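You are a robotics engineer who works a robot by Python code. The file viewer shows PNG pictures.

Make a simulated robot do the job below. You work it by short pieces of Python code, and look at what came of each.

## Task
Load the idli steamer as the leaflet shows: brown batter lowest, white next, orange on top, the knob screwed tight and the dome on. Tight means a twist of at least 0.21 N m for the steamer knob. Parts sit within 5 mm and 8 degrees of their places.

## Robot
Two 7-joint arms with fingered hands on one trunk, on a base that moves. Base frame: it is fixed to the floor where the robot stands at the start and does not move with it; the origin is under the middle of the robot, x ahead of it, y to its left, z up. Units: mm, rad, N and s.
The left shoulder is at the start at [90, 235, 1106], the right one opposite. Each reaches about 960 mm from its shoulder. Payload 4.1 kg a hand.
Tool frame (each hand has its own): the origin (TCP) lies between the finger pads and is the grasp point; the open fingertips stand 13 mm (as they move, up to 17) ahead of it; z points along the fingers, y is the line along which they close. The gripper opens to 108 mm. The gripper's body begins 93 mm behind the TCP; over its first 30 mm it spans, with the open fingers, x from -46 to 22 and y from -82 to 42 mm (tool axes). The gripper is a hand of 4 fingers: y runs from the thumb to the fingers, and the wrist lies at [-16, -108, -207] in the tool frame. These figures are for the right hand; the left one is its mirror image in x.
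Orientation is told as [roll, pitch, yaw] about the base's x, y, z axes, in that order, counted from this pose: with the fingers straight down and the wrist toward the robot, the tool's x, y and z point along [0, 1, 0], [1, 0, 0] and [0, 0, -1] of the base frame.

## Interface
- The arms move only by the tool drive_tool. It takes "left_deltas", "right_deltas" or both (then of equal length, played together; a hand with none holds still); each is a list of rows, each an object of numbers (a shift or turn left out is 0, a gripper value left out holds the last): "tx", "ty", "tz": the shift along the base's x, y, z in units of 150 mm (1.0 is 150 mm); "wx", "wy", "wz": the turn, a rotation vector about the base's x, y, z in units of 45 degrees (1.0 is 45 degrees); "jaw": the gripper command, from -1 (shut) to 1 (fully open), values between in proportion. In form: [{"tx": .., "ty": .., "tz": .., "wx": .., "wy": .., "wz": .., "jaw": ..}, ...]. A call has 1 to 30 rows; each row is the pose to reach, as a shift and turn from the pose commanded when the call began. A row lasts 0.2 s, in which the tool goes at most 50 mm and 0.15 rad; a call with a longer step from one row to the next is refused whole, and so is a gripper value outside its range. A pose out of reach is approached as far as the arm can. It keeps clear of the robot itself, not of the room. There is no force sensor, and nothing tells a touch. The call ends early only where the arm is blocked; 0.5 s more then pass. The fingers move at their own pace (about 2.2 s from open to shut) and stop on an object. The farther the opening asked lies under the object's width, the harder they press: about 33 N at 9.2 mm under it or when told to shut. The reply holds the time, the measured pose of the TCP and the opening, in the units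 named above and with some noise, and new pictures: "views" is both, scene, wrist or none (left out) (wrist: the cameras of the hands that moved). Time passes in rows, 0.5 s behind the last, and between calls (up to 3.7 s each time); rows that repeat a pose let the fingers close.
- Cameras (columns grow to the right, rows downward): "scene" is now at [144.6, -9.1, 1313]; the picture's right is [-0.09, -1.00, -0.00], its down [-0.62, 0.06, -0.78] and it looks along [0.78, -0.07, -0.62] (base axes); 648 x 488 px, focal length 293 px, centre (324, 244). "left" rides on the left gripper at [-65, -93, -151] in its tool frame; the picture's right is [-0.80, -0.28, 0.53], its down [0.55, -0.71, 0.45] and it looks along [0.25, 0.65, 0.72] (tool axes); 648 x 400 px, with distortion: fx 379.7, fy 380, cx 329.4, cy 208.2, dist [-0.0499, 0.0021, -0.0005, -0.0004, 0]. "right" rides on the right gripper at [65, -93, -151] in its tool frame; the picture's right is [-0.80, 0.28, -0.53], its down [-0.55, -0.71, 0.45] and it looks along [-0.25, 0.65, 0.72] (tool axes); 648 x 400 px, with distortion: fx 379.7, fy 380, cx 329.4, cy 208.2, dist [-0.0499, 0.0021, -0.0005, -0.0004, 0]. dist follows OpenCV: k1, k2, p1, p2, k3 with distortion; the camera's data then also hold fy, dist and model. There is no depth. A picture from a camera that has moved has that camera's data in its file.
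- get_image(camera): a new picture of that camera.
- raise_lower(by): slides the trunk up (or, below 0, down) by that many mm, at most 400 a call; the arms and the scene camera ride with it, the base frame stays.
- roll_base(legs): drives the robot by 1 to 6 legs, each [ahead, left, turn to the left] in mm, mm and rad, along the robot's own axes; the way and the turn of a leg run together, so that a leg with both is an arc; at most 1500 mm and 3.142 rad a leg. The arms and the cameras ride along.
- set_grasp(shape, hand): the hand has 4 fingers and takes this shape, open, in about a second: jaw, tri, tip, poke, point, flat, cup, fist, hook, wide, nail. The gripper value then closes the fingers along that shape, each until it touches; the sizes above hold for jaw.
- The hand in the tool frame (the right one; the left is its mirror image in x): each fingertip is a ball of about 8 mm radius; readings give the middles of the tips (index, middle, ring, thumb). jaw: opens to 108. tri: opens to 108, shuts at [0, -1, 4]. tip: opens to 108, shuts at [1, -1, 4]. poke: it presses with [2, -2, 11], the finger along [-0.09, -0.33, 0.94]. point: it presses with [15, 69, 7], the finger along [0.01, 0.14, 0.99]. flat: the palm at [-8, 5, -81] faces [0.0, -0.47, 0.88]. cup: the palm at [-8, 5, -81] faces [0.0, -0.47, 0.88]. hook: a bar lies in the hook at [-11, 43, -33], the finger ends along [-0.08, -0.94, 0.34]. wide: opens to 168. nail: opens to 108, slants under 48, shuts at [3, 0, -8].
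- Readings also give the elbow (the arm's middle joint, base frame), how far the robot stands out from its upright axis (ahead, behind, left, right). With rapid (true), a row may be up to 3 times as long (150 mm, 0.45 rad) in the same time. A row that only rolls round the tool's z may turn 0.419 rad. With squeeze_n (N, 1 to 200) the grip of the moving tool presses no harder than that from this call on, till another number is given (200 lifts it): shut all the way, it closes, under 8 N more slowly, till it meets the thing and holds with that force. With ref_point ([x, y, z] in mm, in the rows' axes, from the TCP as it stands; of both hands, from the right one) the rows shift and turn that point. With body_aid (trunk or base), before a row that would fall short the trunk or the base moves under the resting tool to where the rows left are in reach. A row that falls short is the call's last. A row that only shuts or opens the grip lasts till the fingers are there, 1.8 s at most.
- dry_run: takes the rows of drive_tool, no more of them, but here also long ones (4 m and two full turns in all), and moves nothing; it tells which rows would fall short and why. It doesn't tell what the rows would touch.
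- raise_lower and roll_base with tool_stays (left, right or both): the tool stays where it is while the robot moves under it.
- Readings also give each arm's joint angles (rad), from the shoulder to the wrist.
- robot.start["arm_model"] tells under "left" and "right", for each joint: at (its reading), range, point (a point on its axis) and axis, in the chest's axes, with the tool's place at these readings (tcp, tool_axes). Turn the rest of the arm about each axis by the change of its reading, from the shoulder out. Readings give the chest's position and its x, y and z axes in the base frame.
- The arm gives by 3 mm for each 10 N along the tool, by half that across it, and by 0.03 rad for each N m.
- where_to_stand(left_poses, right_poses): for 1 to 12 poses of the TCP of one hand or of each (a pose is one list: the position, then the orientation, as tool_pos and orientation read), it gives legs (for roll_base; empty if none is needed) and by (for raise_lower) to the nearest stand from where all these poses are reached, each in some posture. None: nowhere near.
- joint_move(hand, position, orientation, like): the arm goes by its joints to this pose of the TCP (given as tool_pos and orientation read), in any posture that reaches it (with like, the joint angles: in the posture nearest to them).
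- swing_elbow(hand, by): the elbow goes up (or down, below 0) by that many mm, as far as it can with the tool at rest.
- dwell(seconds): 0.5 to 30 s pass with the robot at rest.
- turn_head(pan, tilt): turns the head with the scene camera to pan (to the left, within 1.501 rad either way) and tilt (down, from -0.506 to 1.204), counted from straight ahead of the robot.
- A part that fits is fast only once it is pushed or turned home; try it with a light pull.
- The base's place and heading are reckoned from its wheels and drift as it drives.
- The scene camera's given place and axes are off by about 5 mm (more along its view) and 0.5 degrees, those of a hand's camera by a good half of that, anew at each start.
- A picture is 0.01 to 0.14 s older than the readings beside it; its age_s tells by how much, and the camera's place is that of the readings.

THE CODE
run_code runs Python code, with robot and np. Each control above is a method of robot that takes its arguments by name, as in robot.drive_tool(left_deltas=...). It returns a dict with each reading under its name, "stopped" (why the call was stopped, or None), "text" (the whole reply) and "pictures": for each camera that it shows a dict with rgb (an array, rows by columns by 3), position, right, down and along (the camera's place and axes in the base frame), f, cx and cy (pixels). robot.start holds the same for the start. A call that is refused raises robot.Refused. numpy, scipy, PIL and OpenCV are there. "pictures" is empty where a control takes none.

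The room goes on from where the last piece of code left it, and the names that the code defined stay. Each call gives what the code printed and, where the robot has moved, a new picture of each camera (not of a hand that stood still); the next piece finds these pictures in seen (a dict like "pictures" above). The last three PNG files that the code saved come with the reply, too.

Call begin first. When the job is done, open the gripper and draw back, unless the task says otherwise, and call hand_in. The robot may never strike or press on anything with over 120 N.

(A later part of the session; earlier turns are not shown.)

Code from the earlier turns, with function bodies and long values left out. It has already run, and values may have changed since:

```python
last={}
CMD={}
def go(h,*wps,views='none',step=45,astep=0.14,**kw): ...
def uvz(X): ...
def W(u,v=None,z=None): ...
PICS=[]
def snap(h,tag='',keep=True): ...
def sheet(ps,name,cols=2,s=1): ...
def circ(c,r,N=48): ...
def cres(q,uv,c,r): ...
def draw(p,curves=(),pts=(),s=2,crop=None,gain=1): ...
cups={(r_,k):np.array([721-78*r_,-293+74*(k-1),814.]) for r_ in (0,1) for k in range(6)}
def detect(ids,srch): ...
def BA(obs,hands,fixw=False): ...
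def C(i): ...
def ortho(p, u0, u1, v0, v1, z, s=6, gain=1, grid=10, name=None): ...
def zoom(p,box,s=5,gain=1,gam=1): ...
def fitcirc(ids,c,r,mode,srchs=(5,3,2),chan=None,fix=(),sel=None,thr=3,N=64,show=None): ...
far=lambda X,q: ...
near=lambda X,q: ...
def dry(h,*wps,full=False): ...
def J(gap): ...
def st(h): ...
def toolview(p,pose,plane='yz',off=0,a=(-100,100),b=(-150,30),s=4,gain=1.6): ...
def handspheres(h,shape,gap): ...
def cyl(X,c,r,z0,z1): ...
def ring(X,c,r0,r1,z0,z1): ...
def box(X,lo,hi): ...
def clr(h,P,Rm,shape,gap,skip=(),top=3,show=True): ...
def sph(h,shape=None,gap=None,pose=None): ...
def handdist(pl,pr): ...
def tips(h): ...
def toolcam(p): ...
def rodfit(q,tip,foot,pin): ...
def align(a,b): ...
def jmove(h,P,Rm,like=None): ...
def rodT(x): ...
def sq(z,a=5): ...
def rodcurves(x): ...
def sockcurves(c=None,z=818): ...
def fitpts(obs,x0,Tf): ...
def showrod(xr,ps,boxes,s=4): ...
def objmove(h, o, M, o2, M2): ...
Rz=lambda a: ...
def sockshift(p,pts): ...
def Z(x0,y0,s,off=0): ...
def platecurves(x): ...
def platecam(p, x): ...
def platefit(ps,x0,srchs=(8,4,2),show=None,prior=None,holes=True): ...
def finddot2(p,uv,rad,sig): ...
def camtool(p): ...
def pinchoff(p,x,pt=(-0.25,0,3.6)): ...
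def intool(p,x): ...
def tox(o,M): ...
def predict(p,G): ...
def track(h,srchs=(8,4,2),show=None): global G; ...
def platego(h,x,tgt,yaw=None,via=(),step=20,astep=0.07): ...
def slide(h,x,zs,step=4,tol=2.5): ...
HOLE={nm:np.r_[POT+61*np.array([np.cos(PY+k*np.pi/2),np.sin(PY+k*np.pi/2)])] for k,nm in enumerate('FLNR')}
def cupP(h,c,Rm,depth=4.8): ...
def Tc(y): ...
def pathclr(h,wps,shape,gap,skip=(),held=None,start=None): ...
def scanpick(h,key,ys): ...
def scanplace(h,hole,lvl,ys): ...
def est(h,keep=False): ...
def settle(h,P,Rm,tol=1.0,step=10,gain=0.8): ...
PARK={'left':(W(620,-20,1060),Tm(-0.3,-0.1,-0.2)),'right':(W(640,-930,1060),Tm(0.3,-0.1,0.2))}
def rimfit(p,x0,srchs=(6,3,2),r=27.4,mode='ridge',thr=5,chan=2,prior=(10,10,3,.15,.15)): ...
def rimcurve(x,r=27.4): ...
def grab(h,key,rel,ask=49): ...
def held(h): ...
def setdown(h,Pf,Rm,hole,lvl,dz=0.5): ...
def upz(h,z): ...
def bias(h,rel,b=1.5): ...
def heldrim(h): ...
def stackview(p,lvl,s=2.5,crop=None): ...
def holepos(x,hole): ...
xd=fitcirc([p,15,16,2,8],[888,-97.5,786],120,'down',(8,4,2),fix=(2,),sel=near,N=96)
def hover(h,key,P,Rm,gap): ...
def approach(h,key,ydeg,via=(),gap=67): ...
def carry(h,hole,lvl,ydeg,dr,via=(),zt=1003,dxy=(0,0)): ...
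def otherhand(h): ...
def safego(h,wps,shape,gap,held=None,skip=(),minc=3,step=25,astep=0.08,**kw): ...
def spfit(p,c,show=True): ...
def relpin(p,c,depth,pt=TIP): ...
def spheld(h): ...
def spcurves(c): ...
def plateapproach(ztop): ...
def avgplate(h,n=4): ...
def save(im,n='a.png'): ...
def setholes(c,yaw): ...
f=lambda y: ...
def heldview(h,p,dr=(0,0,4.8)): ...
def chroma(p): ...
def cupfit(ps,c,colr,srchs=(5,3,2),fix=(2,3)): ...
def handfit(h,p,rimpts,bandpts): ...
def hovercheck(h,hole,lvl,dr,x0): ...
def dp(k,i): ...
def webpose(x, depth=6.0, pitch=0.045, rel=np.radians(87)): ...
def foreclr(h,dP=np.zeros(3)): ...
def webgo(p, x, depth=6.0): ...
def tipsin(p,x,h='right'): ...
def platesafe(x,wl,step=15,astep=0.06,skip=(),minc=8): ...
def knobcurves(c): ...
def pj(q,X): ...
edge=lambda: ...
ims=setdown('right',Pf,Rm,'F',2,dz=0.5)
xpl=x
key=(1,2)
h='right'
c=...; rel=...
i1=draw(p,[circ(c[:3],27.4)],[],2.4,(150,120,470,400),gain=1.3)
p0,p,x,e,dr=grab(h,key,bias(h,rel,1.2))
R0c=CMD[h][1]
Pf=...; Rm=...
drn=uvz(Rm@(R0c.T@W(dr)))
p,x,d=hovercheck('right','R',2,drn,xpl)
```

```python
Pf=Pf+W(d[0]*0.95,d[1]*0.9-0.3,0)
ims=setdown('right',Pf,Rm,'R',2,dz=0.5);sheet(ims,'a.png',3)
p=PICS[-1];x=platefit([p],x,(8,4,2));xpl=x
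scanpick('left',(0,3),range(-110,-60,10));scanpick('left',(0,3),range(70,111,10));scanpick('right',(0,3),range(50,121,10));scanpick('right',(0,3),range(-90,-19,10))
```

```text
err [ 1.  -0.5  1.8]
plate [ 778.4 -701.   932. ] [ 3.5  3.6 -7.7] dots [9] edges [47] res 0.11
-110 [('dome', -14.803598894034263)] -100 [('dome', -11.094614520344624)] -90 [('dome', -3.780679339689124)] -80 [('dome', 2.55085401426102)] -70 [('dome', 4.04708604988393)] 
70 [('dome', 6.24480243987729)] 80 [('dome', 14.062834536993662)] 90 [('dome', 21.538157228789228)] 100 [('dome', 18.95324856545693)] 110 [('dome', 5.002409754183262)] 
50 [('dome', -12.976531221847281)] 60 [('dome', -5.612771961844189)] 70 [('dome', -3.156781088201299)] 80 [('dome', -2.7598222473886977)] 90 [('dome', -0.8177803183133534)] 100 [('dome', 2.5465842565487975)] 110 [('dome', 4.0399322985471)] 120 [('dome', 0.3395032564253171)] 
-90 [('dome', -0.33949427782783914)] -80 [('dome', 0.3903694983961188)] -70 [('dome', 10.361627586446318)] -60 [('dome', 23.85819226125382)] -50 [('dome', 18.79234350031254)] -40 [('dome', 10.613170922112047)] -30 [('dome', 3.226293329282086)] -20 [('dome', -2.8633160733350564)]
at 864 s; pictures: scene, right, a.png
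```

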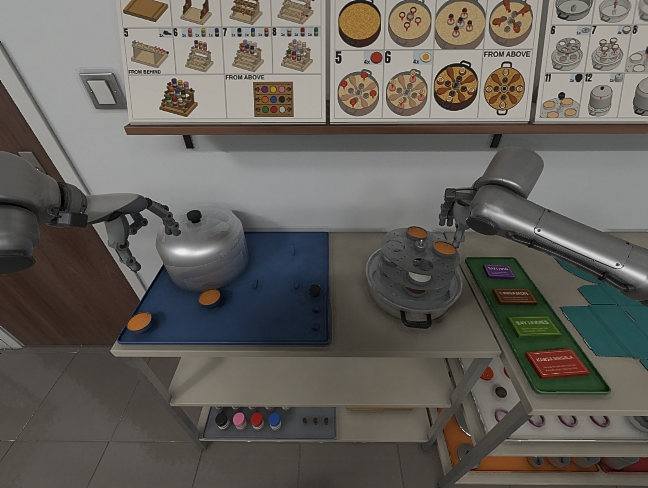

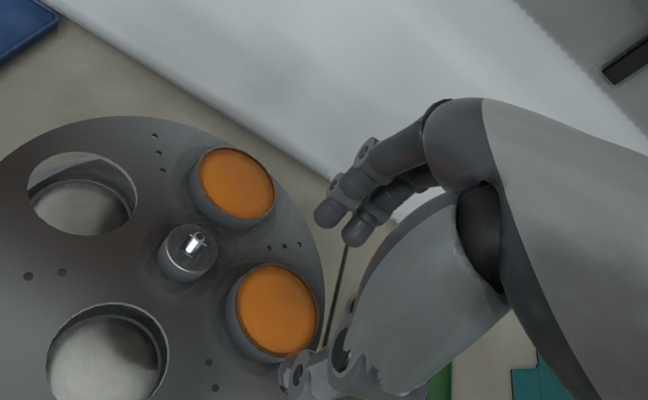

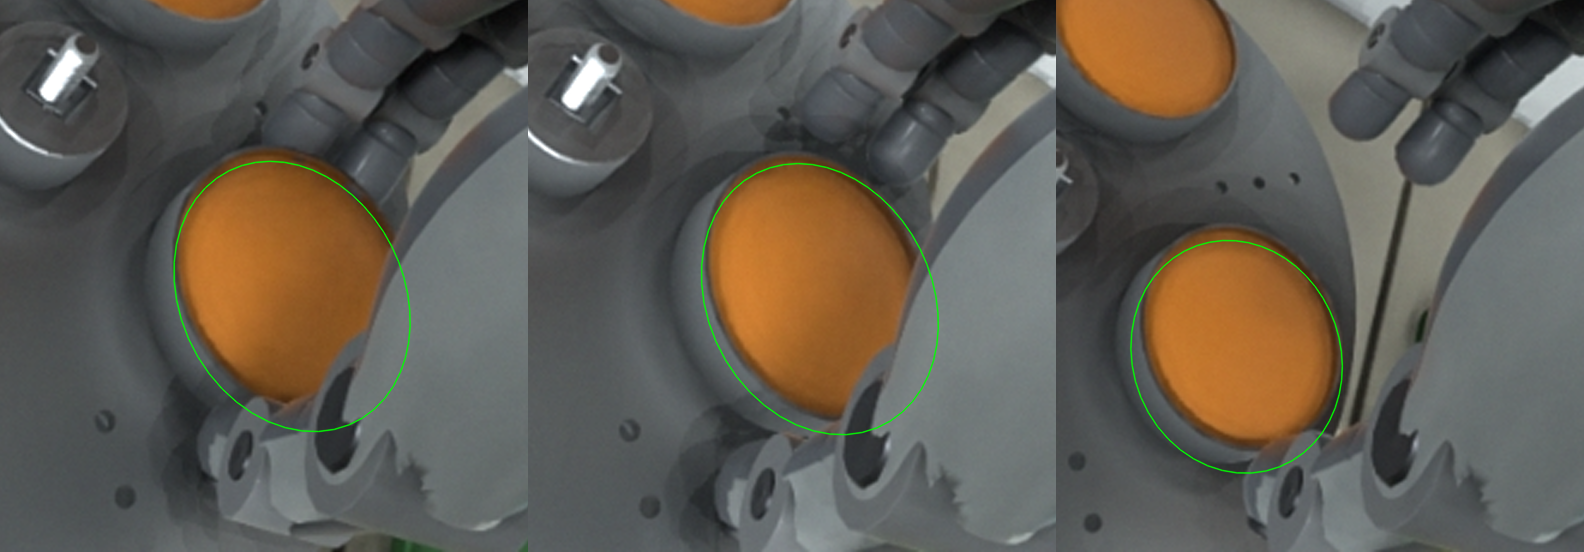

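```python
safego('right',[upz('right',1030),PARK['right']],'tri',66);st('right')
print([j['range'] for j in robot.start['arm_model']['left']['joints']] if 'joints' in robot.start['arm_model']['left'] else robot.start['arm_model']['left'])
key=(1,5);h='left'
P,Rm,off,p,c,rel=approach(h,key,-30,via=[])
print(c);i1=draw(p,[circ(c[:3],27.4)],[],2.4,(178,120,498,400),gain=1.3);save(i1)
```

```text
path clr [('c2R', 47.1), ('c2F', 51.4), ('p3', 57.6)]
every row is in reach
right uvz [ 642.6 -932.  1062. ] err [ 2.6 -2.   2. ] rot [ 0.2  0.3 -0.3] gap 65.8 q [0.3, 1.71, -0.25, 1.96, 1.83, -0.79, 0.15] elb [  193. -1070.  1254.]
{'at': [1.18735, 0.84963, -0.70162, 2.178, 0.99676, -1.87745, 1.27461], 'range': [[-1.15192, 2.96706], [-0.40143, 2.56563], [-2.56563, 2.56563], [0.03491, 2.51327], [-2.86234, 2.86234], [-2.00713, 2.00713], [-3.00197, 3.00197]], 'point': [[65.7, 166.6, 0.4], [85.8, 236.2, 13.4], [176.7, 304.3, -3.6], [407.7, 441.3, -30.7], [443.0, 347.8, 15.9], [501.3, 162.4, 145.7], [534.6, 162.4, 102.0]], 'axis': [[0.0012, -0.9556, -0.2947], [0.3707, -0.2733, 0.8876], [-0.7914, -0.5932, 0.1479], [0.1319, -0.402, -0.9061], [-0.0387, 0.9113, -0.41], [-0.7601, -0.2932, -0.58], [-0.6067, 0.0005, 0.7949]], 'slides': [False, False, False, False, False, False, False], 'tcp': [610.8, 146.0, -60.5], 'tool_axes': [[-0.0008, 1.0, -0.0012], [1.0, 0.0008, 0.0062], [0.0062, -0.0012, -1.0]]}
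path clr [('dome', 85.4), ('cup15', 137.7), ('floor', 166.2)]
every row is in reach
left uvz [646.6   5.1 963.6] err [-0.2 -0.2  0. ] rot [-0.4  0.1 -0.1] gap 66.4 q [1.6, 1.73, -1.95, 2.01, 1.73, -0.42, -0.04] elb [ 252.  135. 1323.]
path clr [('cup15', 25.0), ('floor', 51.2), ('dome', 67.0)]
every row is in reach
[646.5   6.6 814.7  27.4] n [25] med res 0.11
cup from pinch [ -0.3   1.4 -35.7] cmd offset [-0.8 -1.4 -0.6]
[646.5   6.6 814.7  27.4]
at 875 s; pictures: scene, right, left, a.png
```

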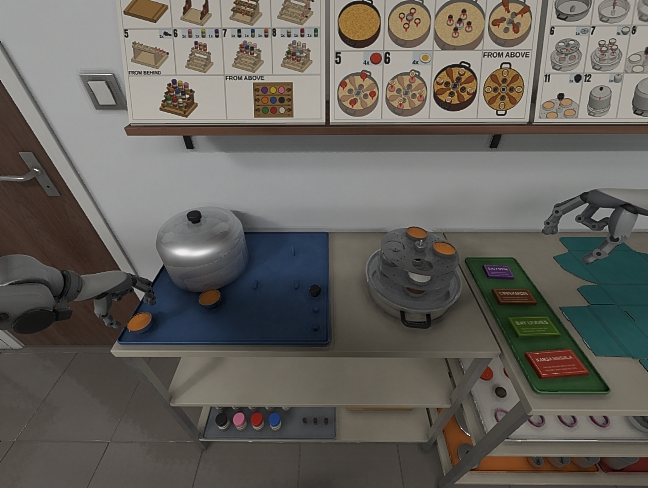

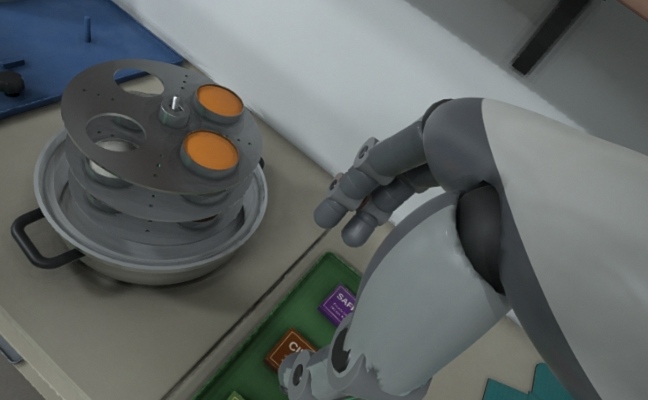

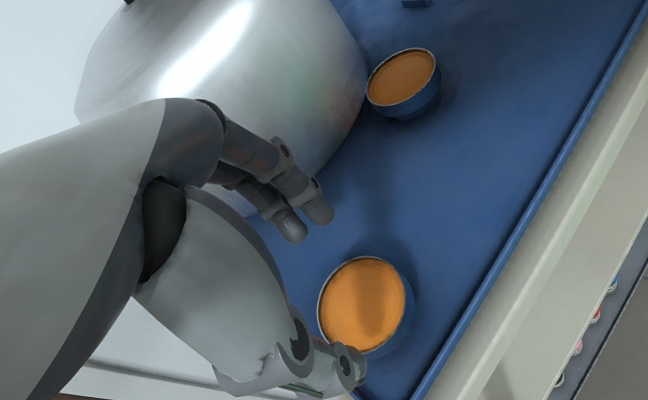

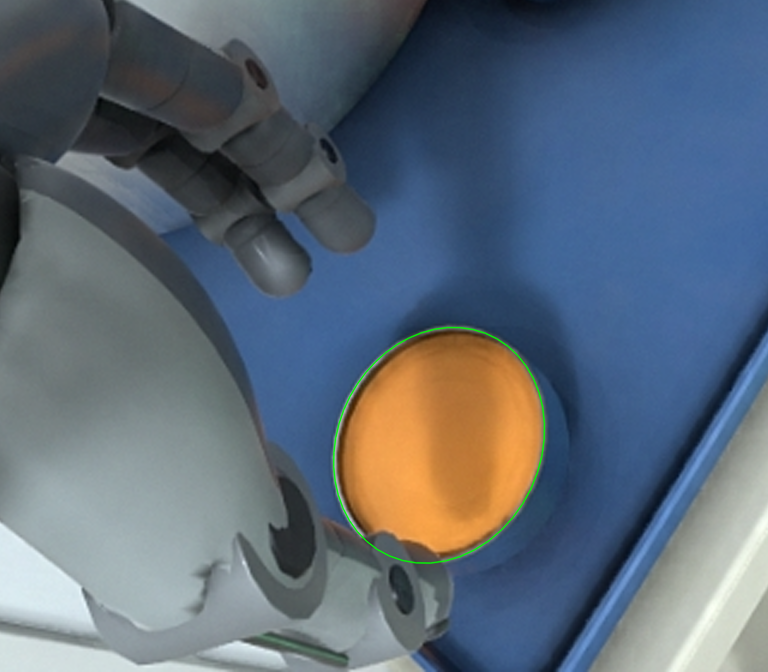

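```python
p0,p,x,e,dr=grab(h,key,bias(h,rel,1.2)+[0,0,-0.3]);print(x,dr)
sheet(heldview(h,p),'a.png')
```

```text
gap 48.3 [[-10.2, 33.0, 4.0], [8.7, 32.8, 4.1], [26.7, -7.6, -64.5], [3.1, -31.9, 2.7]]
rim [646.6   4.8 867.4] tilt [-1.1 -6.7] n 11 res 0.08
   rim from pinch [ 1.9 -0.   5. ] gap 50.1
[646.6   4.8 867.4  -0.   -0.1] [ 1.9 -0.   5. ]
at 880 s; pictures: scene, left, a.png
```

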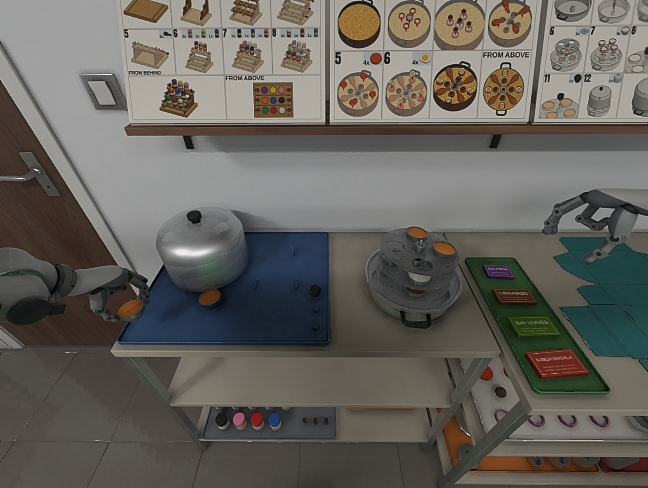

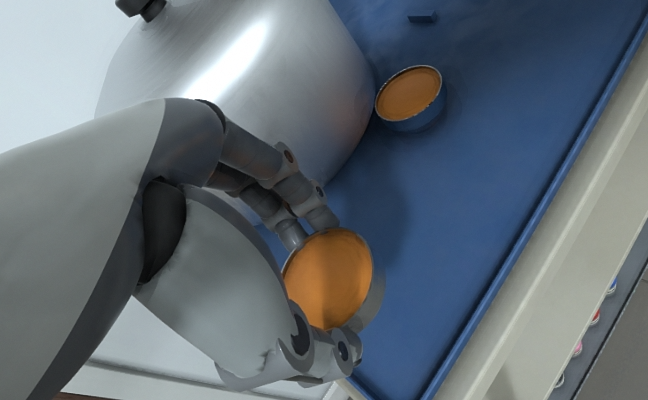

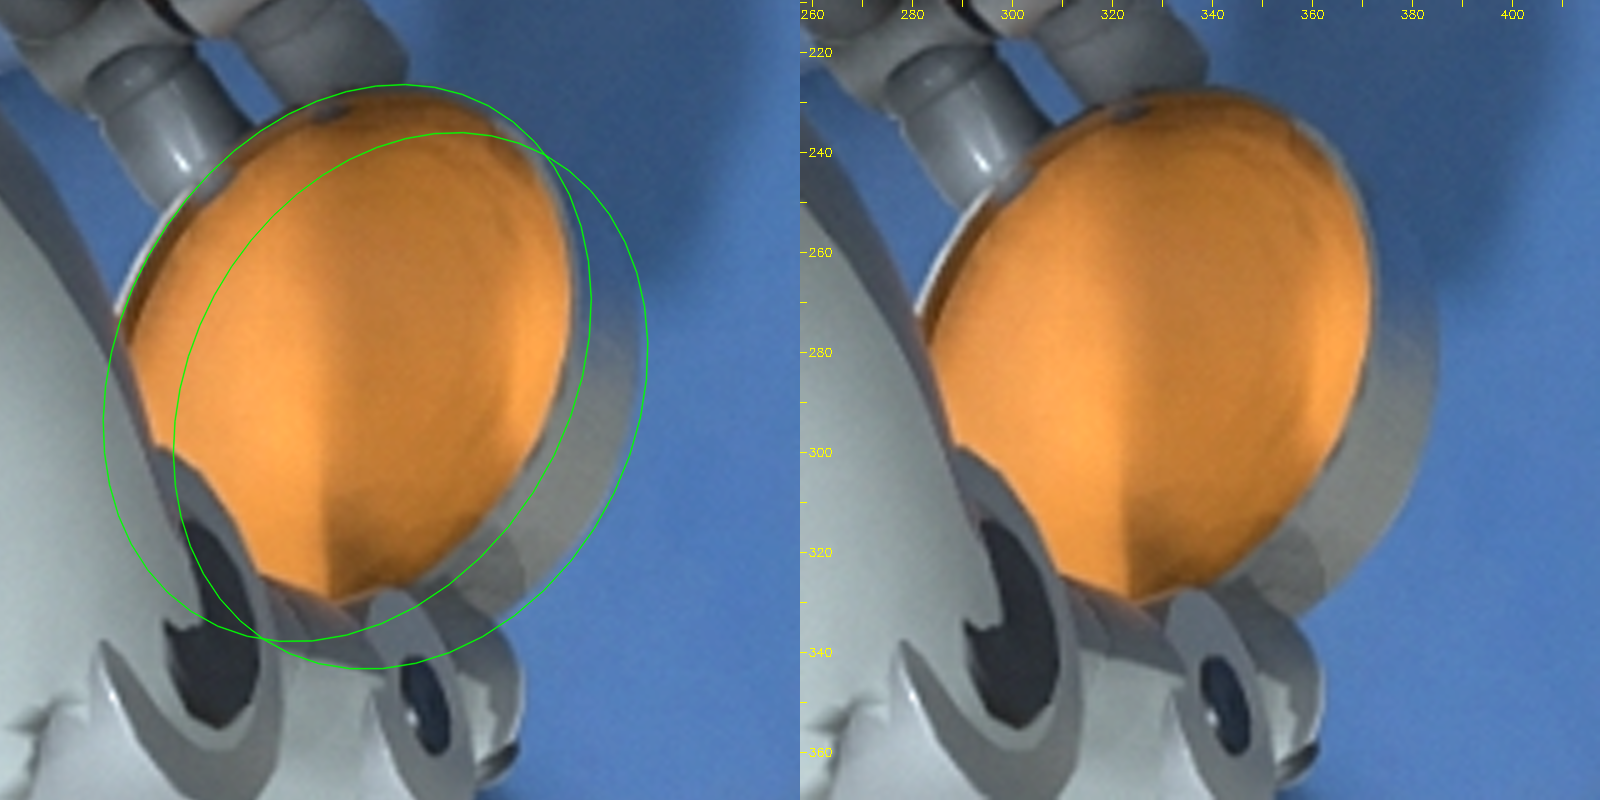

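```python
dr=handfit(h,p,[(280.5,271),(289,253),(301,239.5),(316,230),(333,226.8),(347,228.5),(359,235),(368,246),(373,263),(372.5,282),(367,301),(356,318),(345,327)],[(385,275),(385.5,289),(380.5,308),(371,323),(359,333)])
R0c=CMD[h][1];hn=holepos(xpl,'N');print(hn)
Pf,Rm=carry('left','N',2,-80,dr,via=[upz('left',950),(W(640,-350,1000),Tc(np.radians(-60))),(W(660,-600,1003),Tc(np.radians(-80)))],zt=1000,dxy=(hn[:2]-HOLE['N'])*0.8)
drn=uvz(Rm@(R0c.T@W(dr)))
p,x,d=hovercheck('left','N',2,drn,xpl);save(draw(p,platecurves(xpl),[],2.2,gain=1.3),'b.png')
```

```text
[-0.8  0.8  7. ] [-1.2 -0.5] [-0.3  0.2  0.3  0.2 -0.4 -0.3 -0.1  0.  -0.1 -0.2  0.1 -0.  -0.6 -0.1  0.3  0.6  0.4 -0.3 -0.   0.   0.1 -0.1 -0. ]
[ 718.1 -693.   936.2]
path clr [('rod', 37.9), ('c2R', 48.0), ('s2', 52.2)]
every row is in reach
left uvz [ 717.6 -692.7  999.5] err [ 0.7  1.1 -0.5] rot [-0.1  0.1 -0.3] gap 49.8 q [1.74, 0.28, -1.52, 1.31, 1.85, -0.7, -0.09] elb [ 542. -280. 1273.]
path clr [('c2R', 22.0), ('rod', 27.4), ('s2', 30.5)]
every row is in reach
plate [ 776.6 -700.   930.4] [ 3.8  5.  -7.1] dots [1] edges [9] res 0.02
cup [ 717.  -692.3  969.8] hole [ 716.4 -692.7  936.2] hole-cup [ -0.7  -0.4 -33.6]
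at 891 s; pictures: scene, left, a.png, b.png
```

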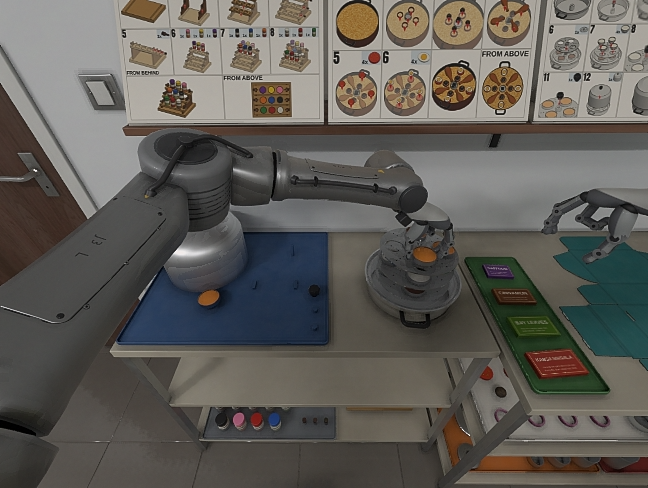

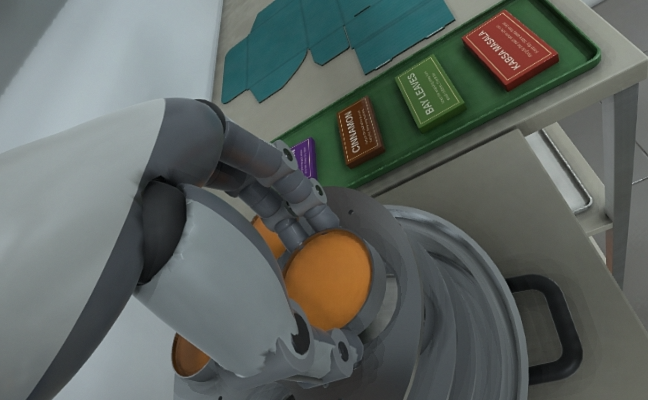

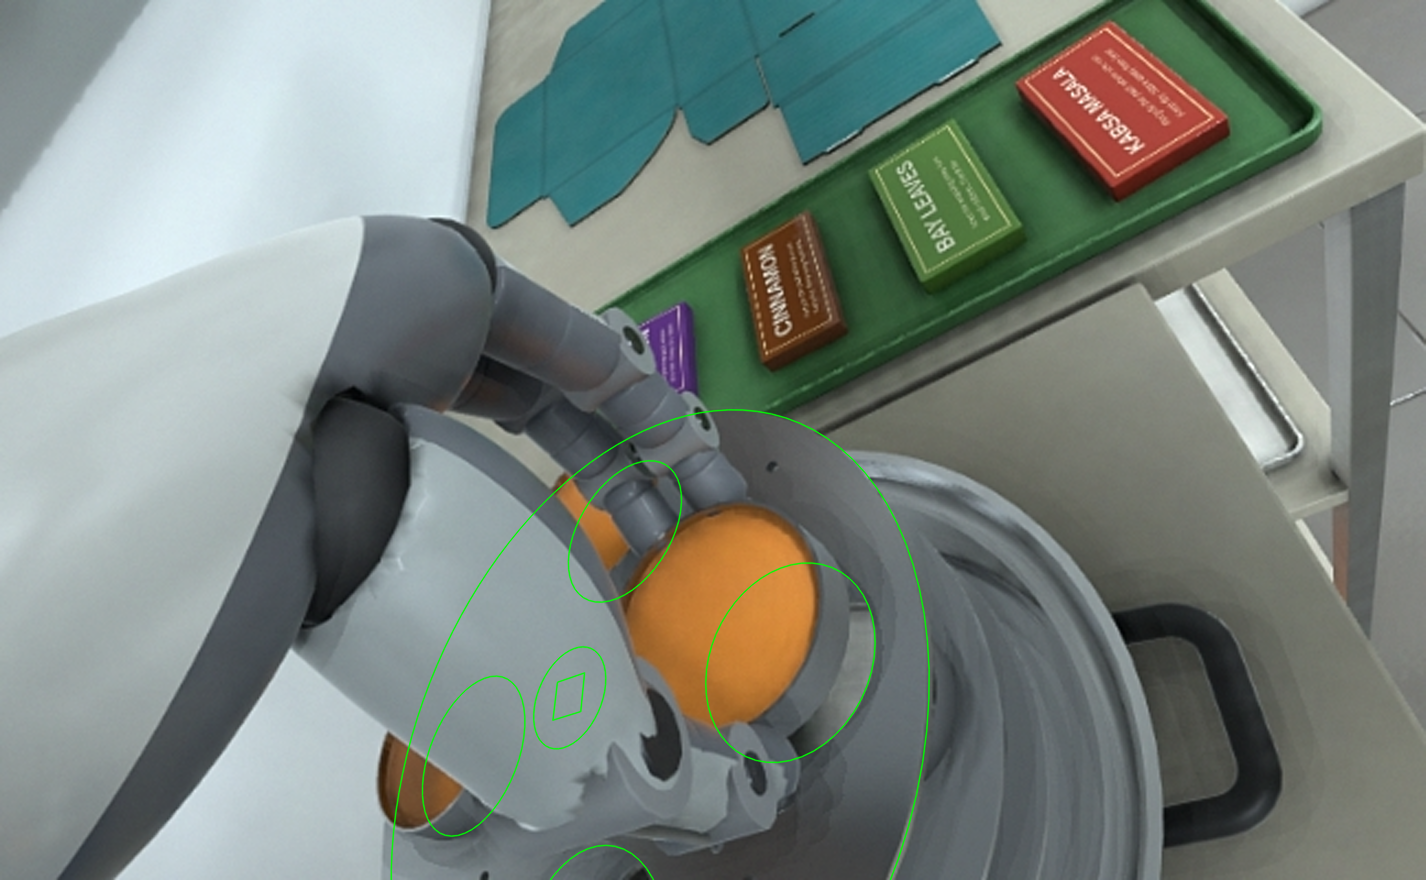

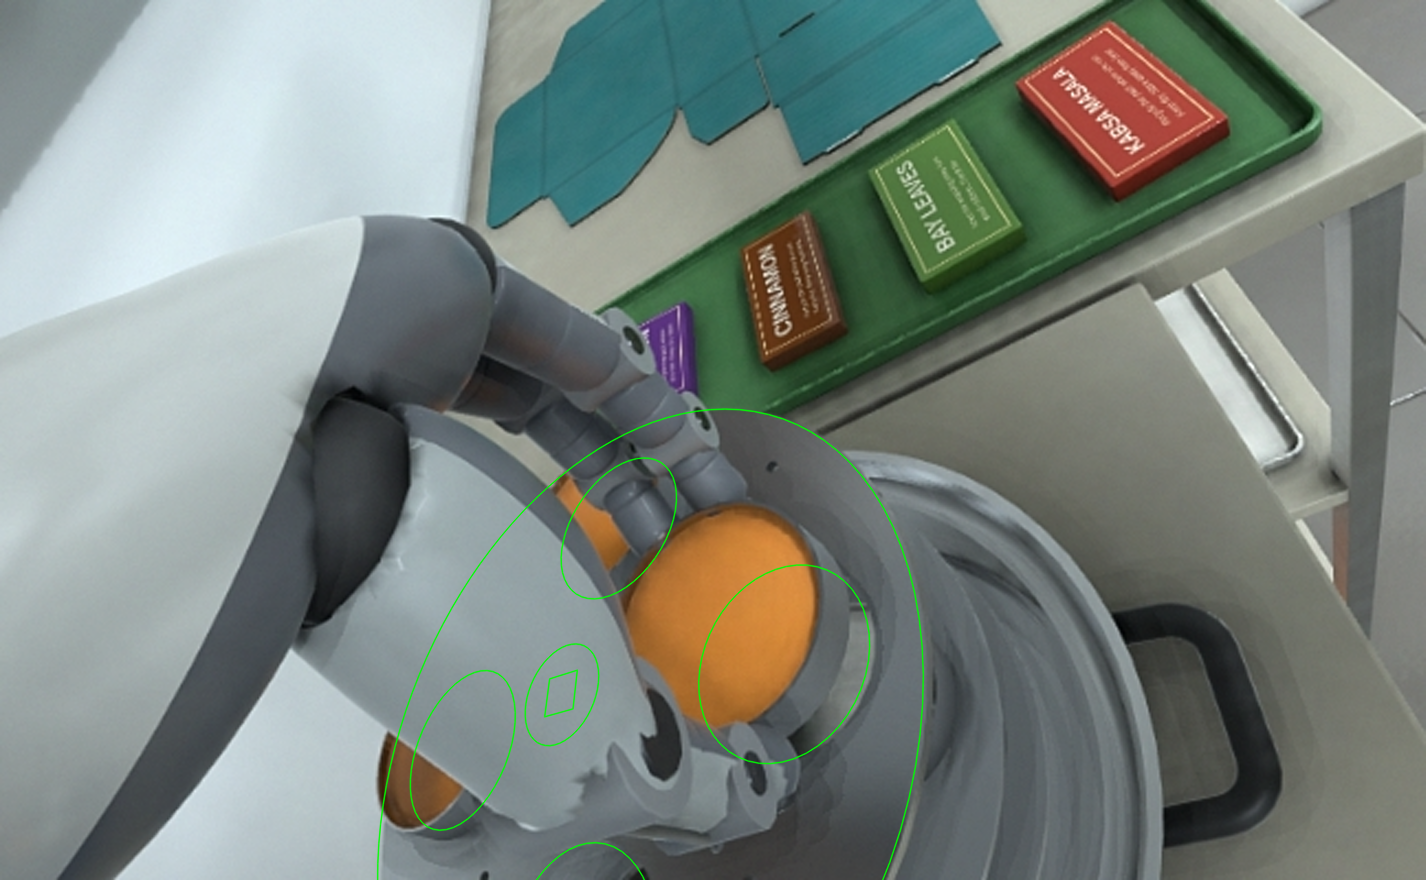

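```python
Pf=Pf+W(-0.5,-0.3,0)
ims=setdown('left',Pf,Rm,'N',2,dz=3.5)
pr=snap('right','side');sheet(ims+[zoom(pr,(20,30,290,270),2,1.4)],'a.png',2)
```

```text
err [ 1.8 -0.1  1.8]
at 897 s; pictures: scene, left, a.png
```

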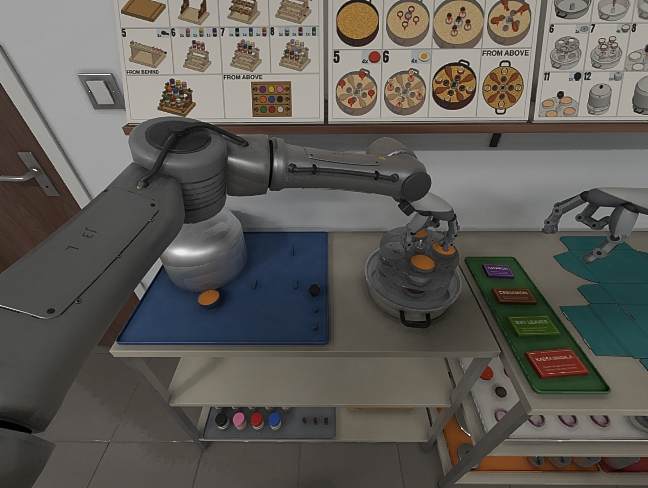

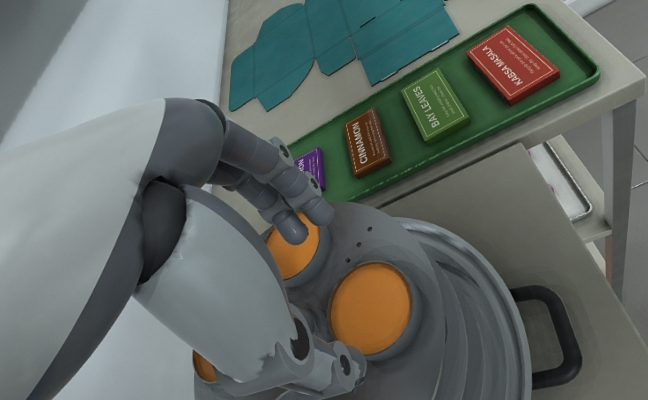

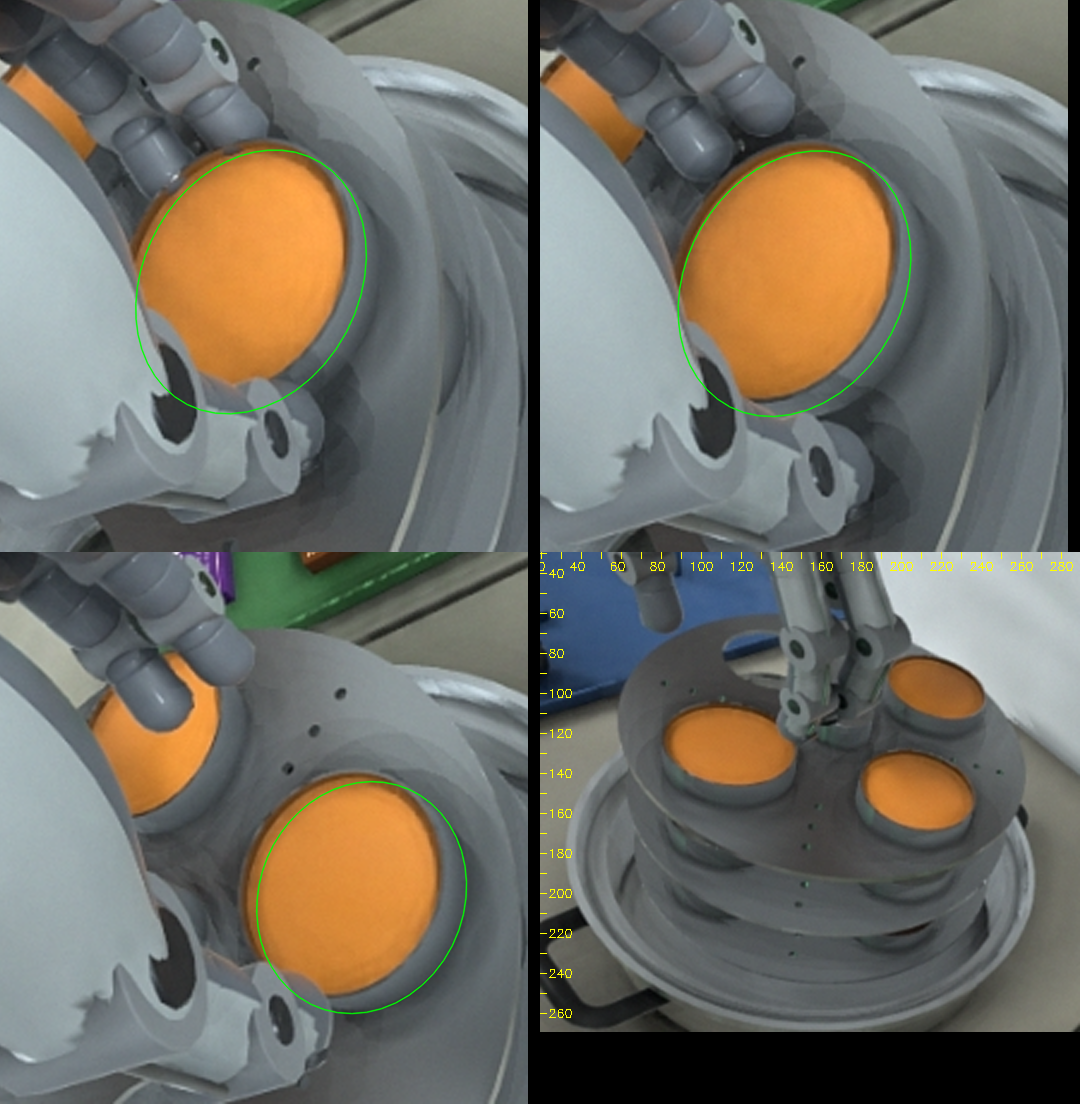

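```python
key=(0,3);h='left'
safego(h,[upz(h,1005),(W(660,-600,1015),Tc(np.radians(-80))),(W(620,-350,1030),Tc(np.radians(-40))),(W(620,-150,1030),Tc(0))],'tri',66);st(h)
for y in (70,75,80,85):
    Rm=Tc(np.radians(y));P=cupP(h,cups[key],Rm);print(y,pathclr(h,[(P,Rm)],'tri',66,skip=('cup03','floor'),start=(P+[0,0,170],Rm)));dry(h,(P+W(-40,0,200),Tc(np.radians(40))),(P+[0,0,170],Rm),(P+[0,0,60],Rm),(P,Rm))
```

```text
path clr [('c2N', 43.4), ('c2R', 45.4), ('rod', 50.8)]
every row is in reach
left uvz [ 621.1 -149.5 1031. ] err [1.1 0.5 1. ] rot [-0.2 -0.2 -0.2] gap 65.8 q [1.56, 1.62, -1.74, 2.46, 0.83, -0.99, 1.48] elb [ 294.  123. 1319.]
70 [('dome', 6.2), ('shelf', 97.3), ('knob', 189.4)]
every row is in reach
75 [('dome', 10.0), ('shelf', 90.0), ('knob', 191.7)]
every row is in reach
80 [('dome', 14.1), ('shelf', 83.2), ('phub', 192.7)]
every row is in reach
85 [('dome', 18.2), ('shelf', 77.0), ('phub', 189.0)]
every row is in reach
at 903 s; pictures: scene, left
```

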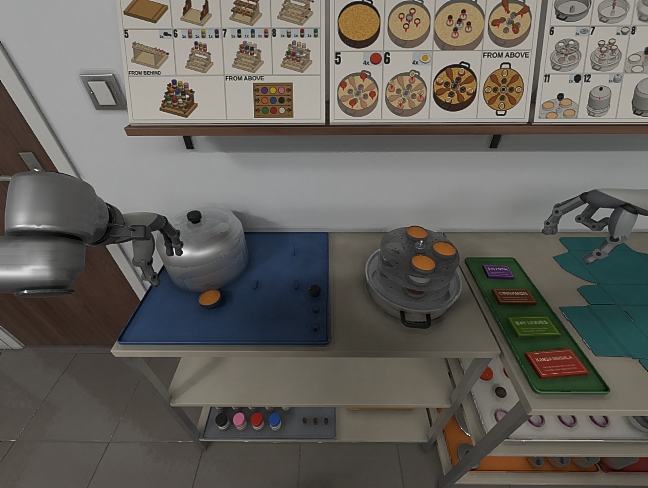

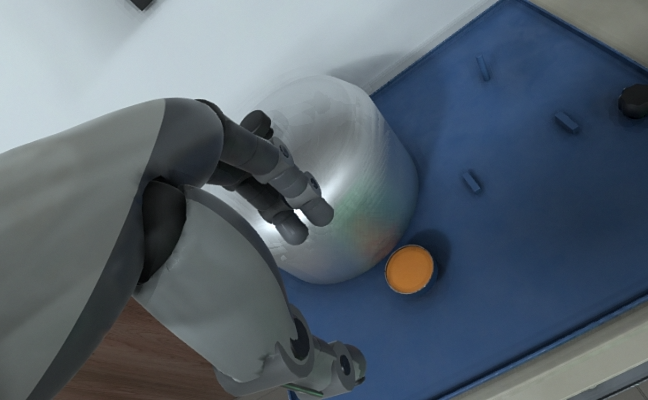

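```python
P,Rm,off,p,c,rel=approach(h,key,77,via=[(W(680,-150,1020),Tc(np.radians(77)))],gap=66);st(h)
print(c);save(draw(p,[circ(c[:3],27.4),circ([*xd[:2],790],xd[3],96)],[],2,gain=1.3))
```

```text
path clr [('dome', 26.9), ('shelf', 92.7), ('cup03', 137.6)]
every row is in reach
left uvz [ 722.8 -149.3  963.5] err [-0.9 -2.1 -0.1] rot [0.3 0.4 0. ] gap 65.8 q [1.6, 1.03, -1.75, 1.93, 1.27, -1.69, 2.58] elb [ 473.   -4. 1289.]
path clr [('dome', 11.6), ('cup03', 24.8), ('floor', 51.2)]
every row is in reach
[ 722.4 -148.6  814.7   27.4] n [25] med res 0.00
cup from pinch [ -0.8  -1.5 -34.6] cmd offset [-1.   1.  -0.3]
left uvz [ 723.1 -148.1  847.7] err [ 0.2 -2.  -0.6] rot [ 0.2  0.2 -0.1] gap 65.8 q [1.43, 0.93, -1.84, 1.83, 1.12, -1.56, 2.66] elb [ 490.  -17. 1221.]
[ 722.4 -148.6  814.7   27.4]
at 911 s; pictures: scene, left, a.png
```

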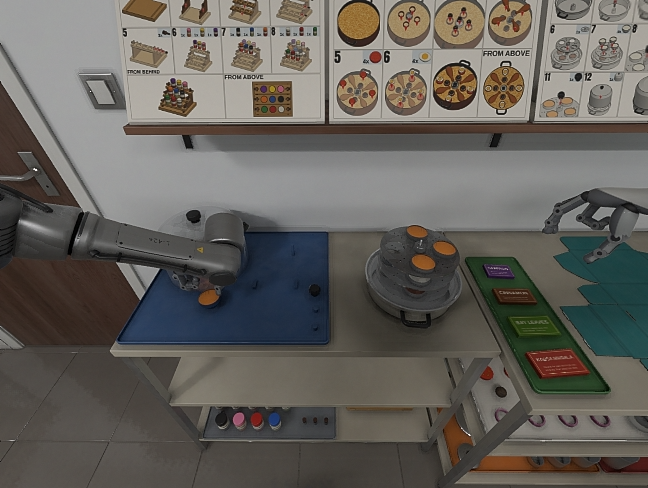

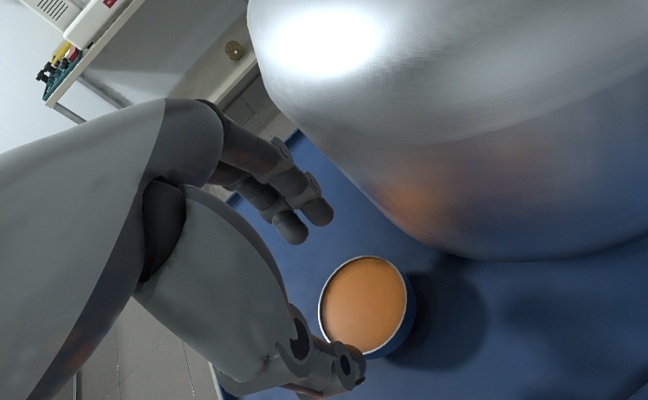

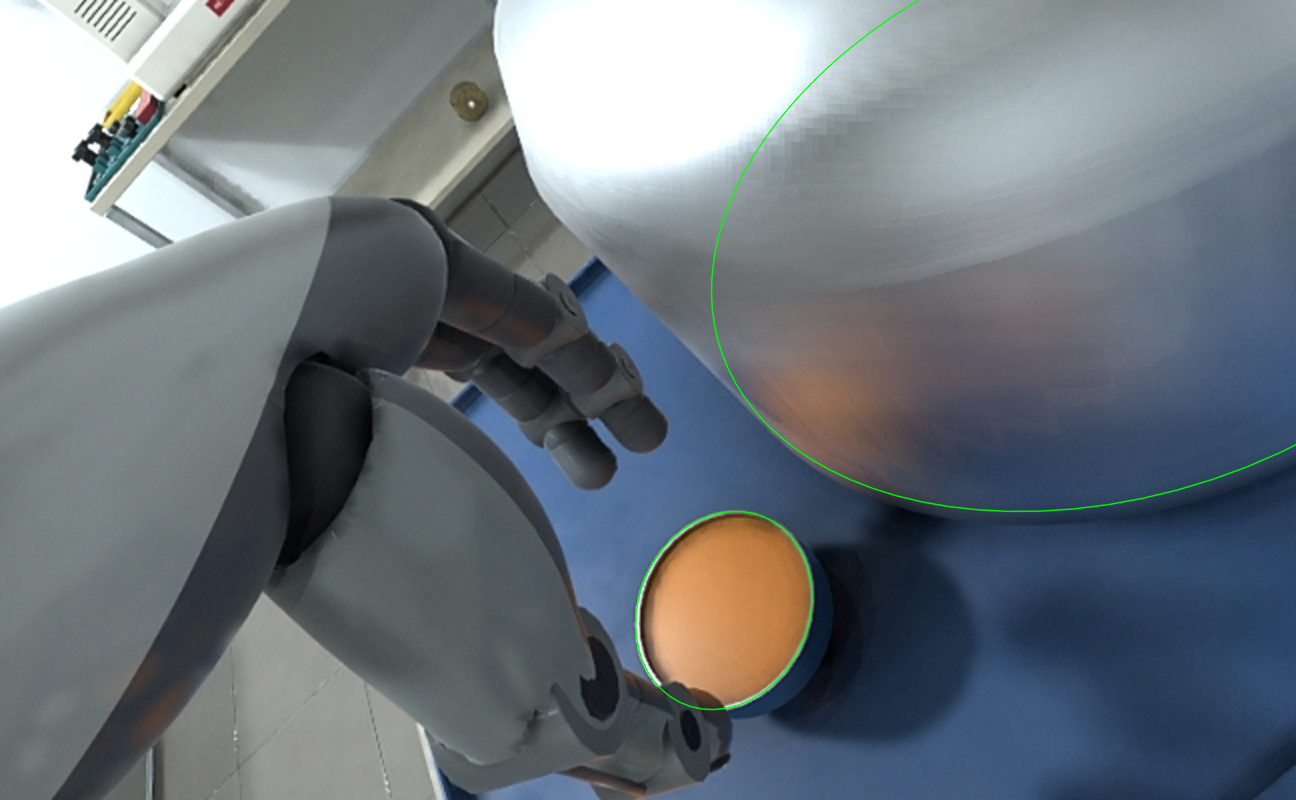

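```python
p0,p,x,e,dr=grab(h,key,bias(h,rel,1.2)+[0,0,-0.5]);print(x,dr)
sheet(heldview(h,p),'a.png')
```

```text
gap 48.9 [[-8.6, 31.9, 4.4], [9.4, 31.7, 3.9], [27.1, -6.7, -65.1], [2.9, -33.3, 2.9]]
rim [ 721.6 -148.3  870.8] tilt [0.4 1.1] n 15 res 0.01
   rim from pinch [-0.3 -0.5  4.8] gap 49.7
[ 721.6 -148.3  870.8    0.     0. ] [-0.3 -0.5  4.8]
at 916 s; pictures: scene, left, a.png
```

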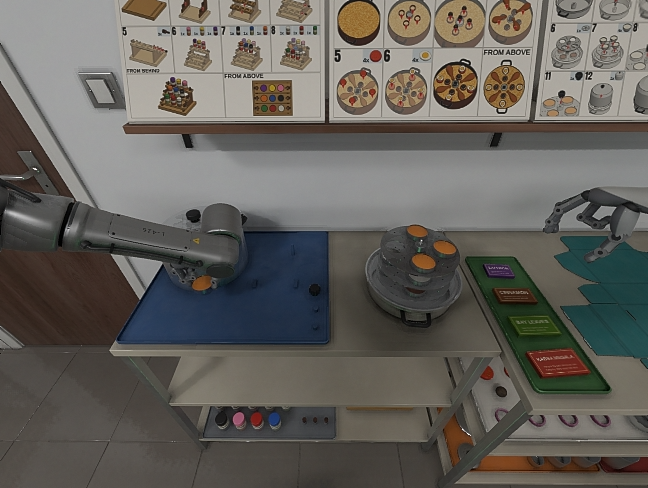

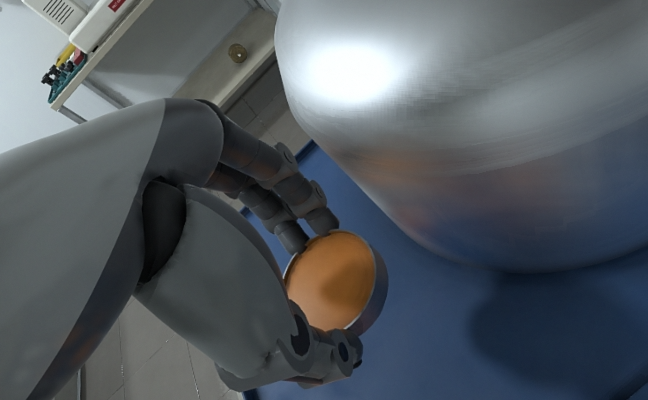

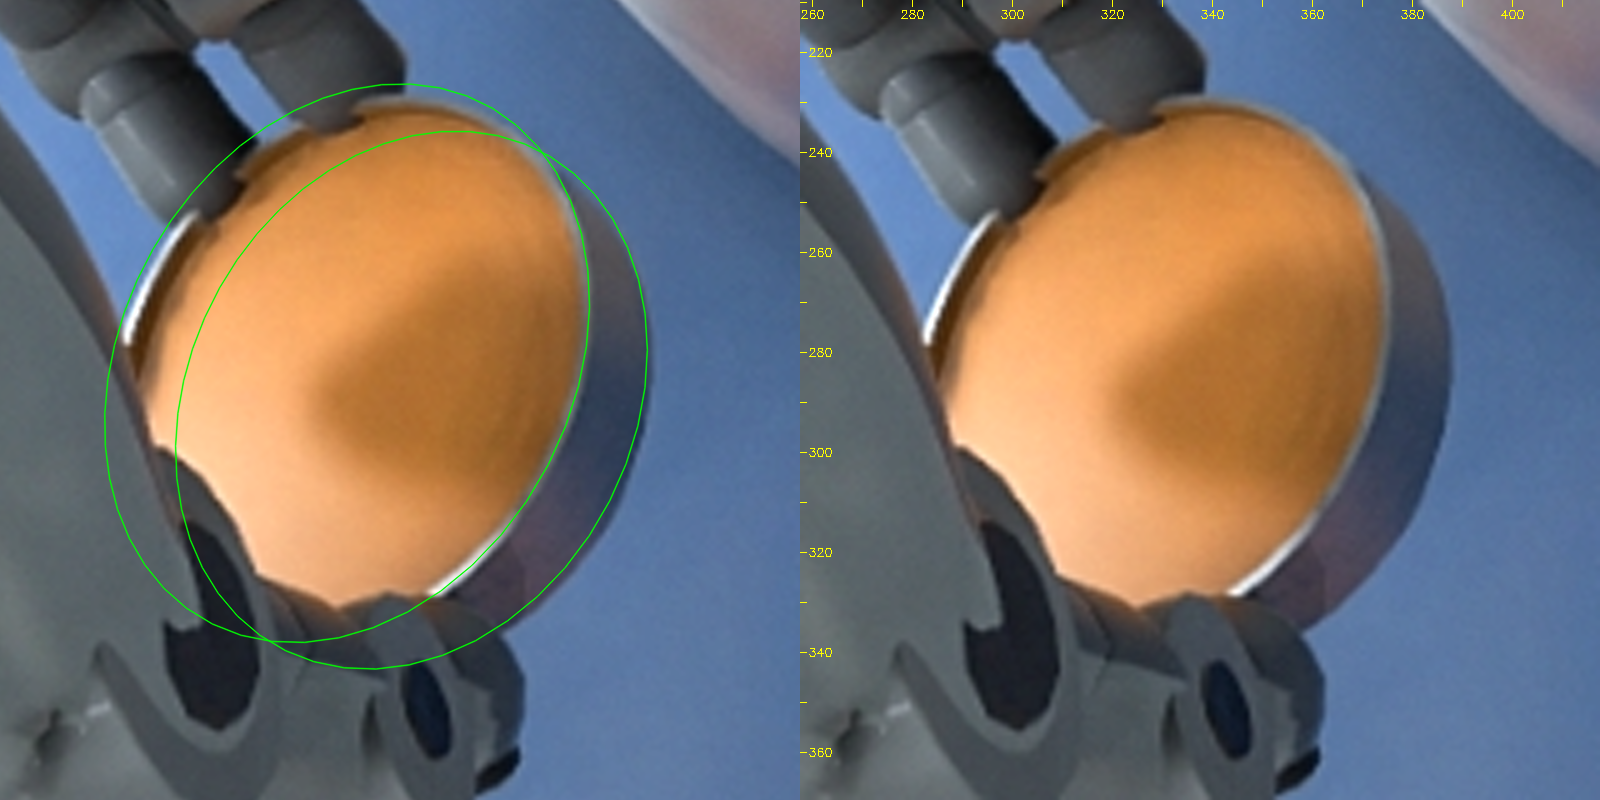

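```python
Pc,Rc=CMD[h]
go(h,(Pc+[0,0,-47],Rc,None,12),(Pc+[0,0,-54],Rc,None,3));go(h,(None,None,J(66)))
Pg=Pc+[0,0,-57.3];go(h,(Pg,Rc));p0=snap(h,'cup');st(h)
go(h,(None,None,J(49)));print(last['left_finger_gap'],last['left_fingertips'])
go(h,(Pg+[0,0,8],Rc),step=3);go(h,(Pg+[0,0,40],Rc),step=12)
p,x,e,dr=heldrim(h)
sheet(heldview(h,p),'a.png')
```

```text
left uvz [ 723.4 -146.4  812.1] err [0.2 1.5 1.2] rot [ 0.4 -0.1 -0.2] gap 66.1 q [1.37, 0.89, -1.85, 1.78, 1.07, -1.53, 2.68] elb [ 494.  -26. 1195.]
49.0 [[-9.4, 31.8, 3.8], [8.5, 31.7, 3.5], [26.9, -7.5, -64.6], [3.6, -32.5, 2.7]]
rim [ 724.7 -146.9  853.4] tilt [1.4 1.2] n 20 res 0.01
   rim from pinch [0.2 1.1 4.8] gap 50.2
at 924 s; pictures: scene, left, a.png
```

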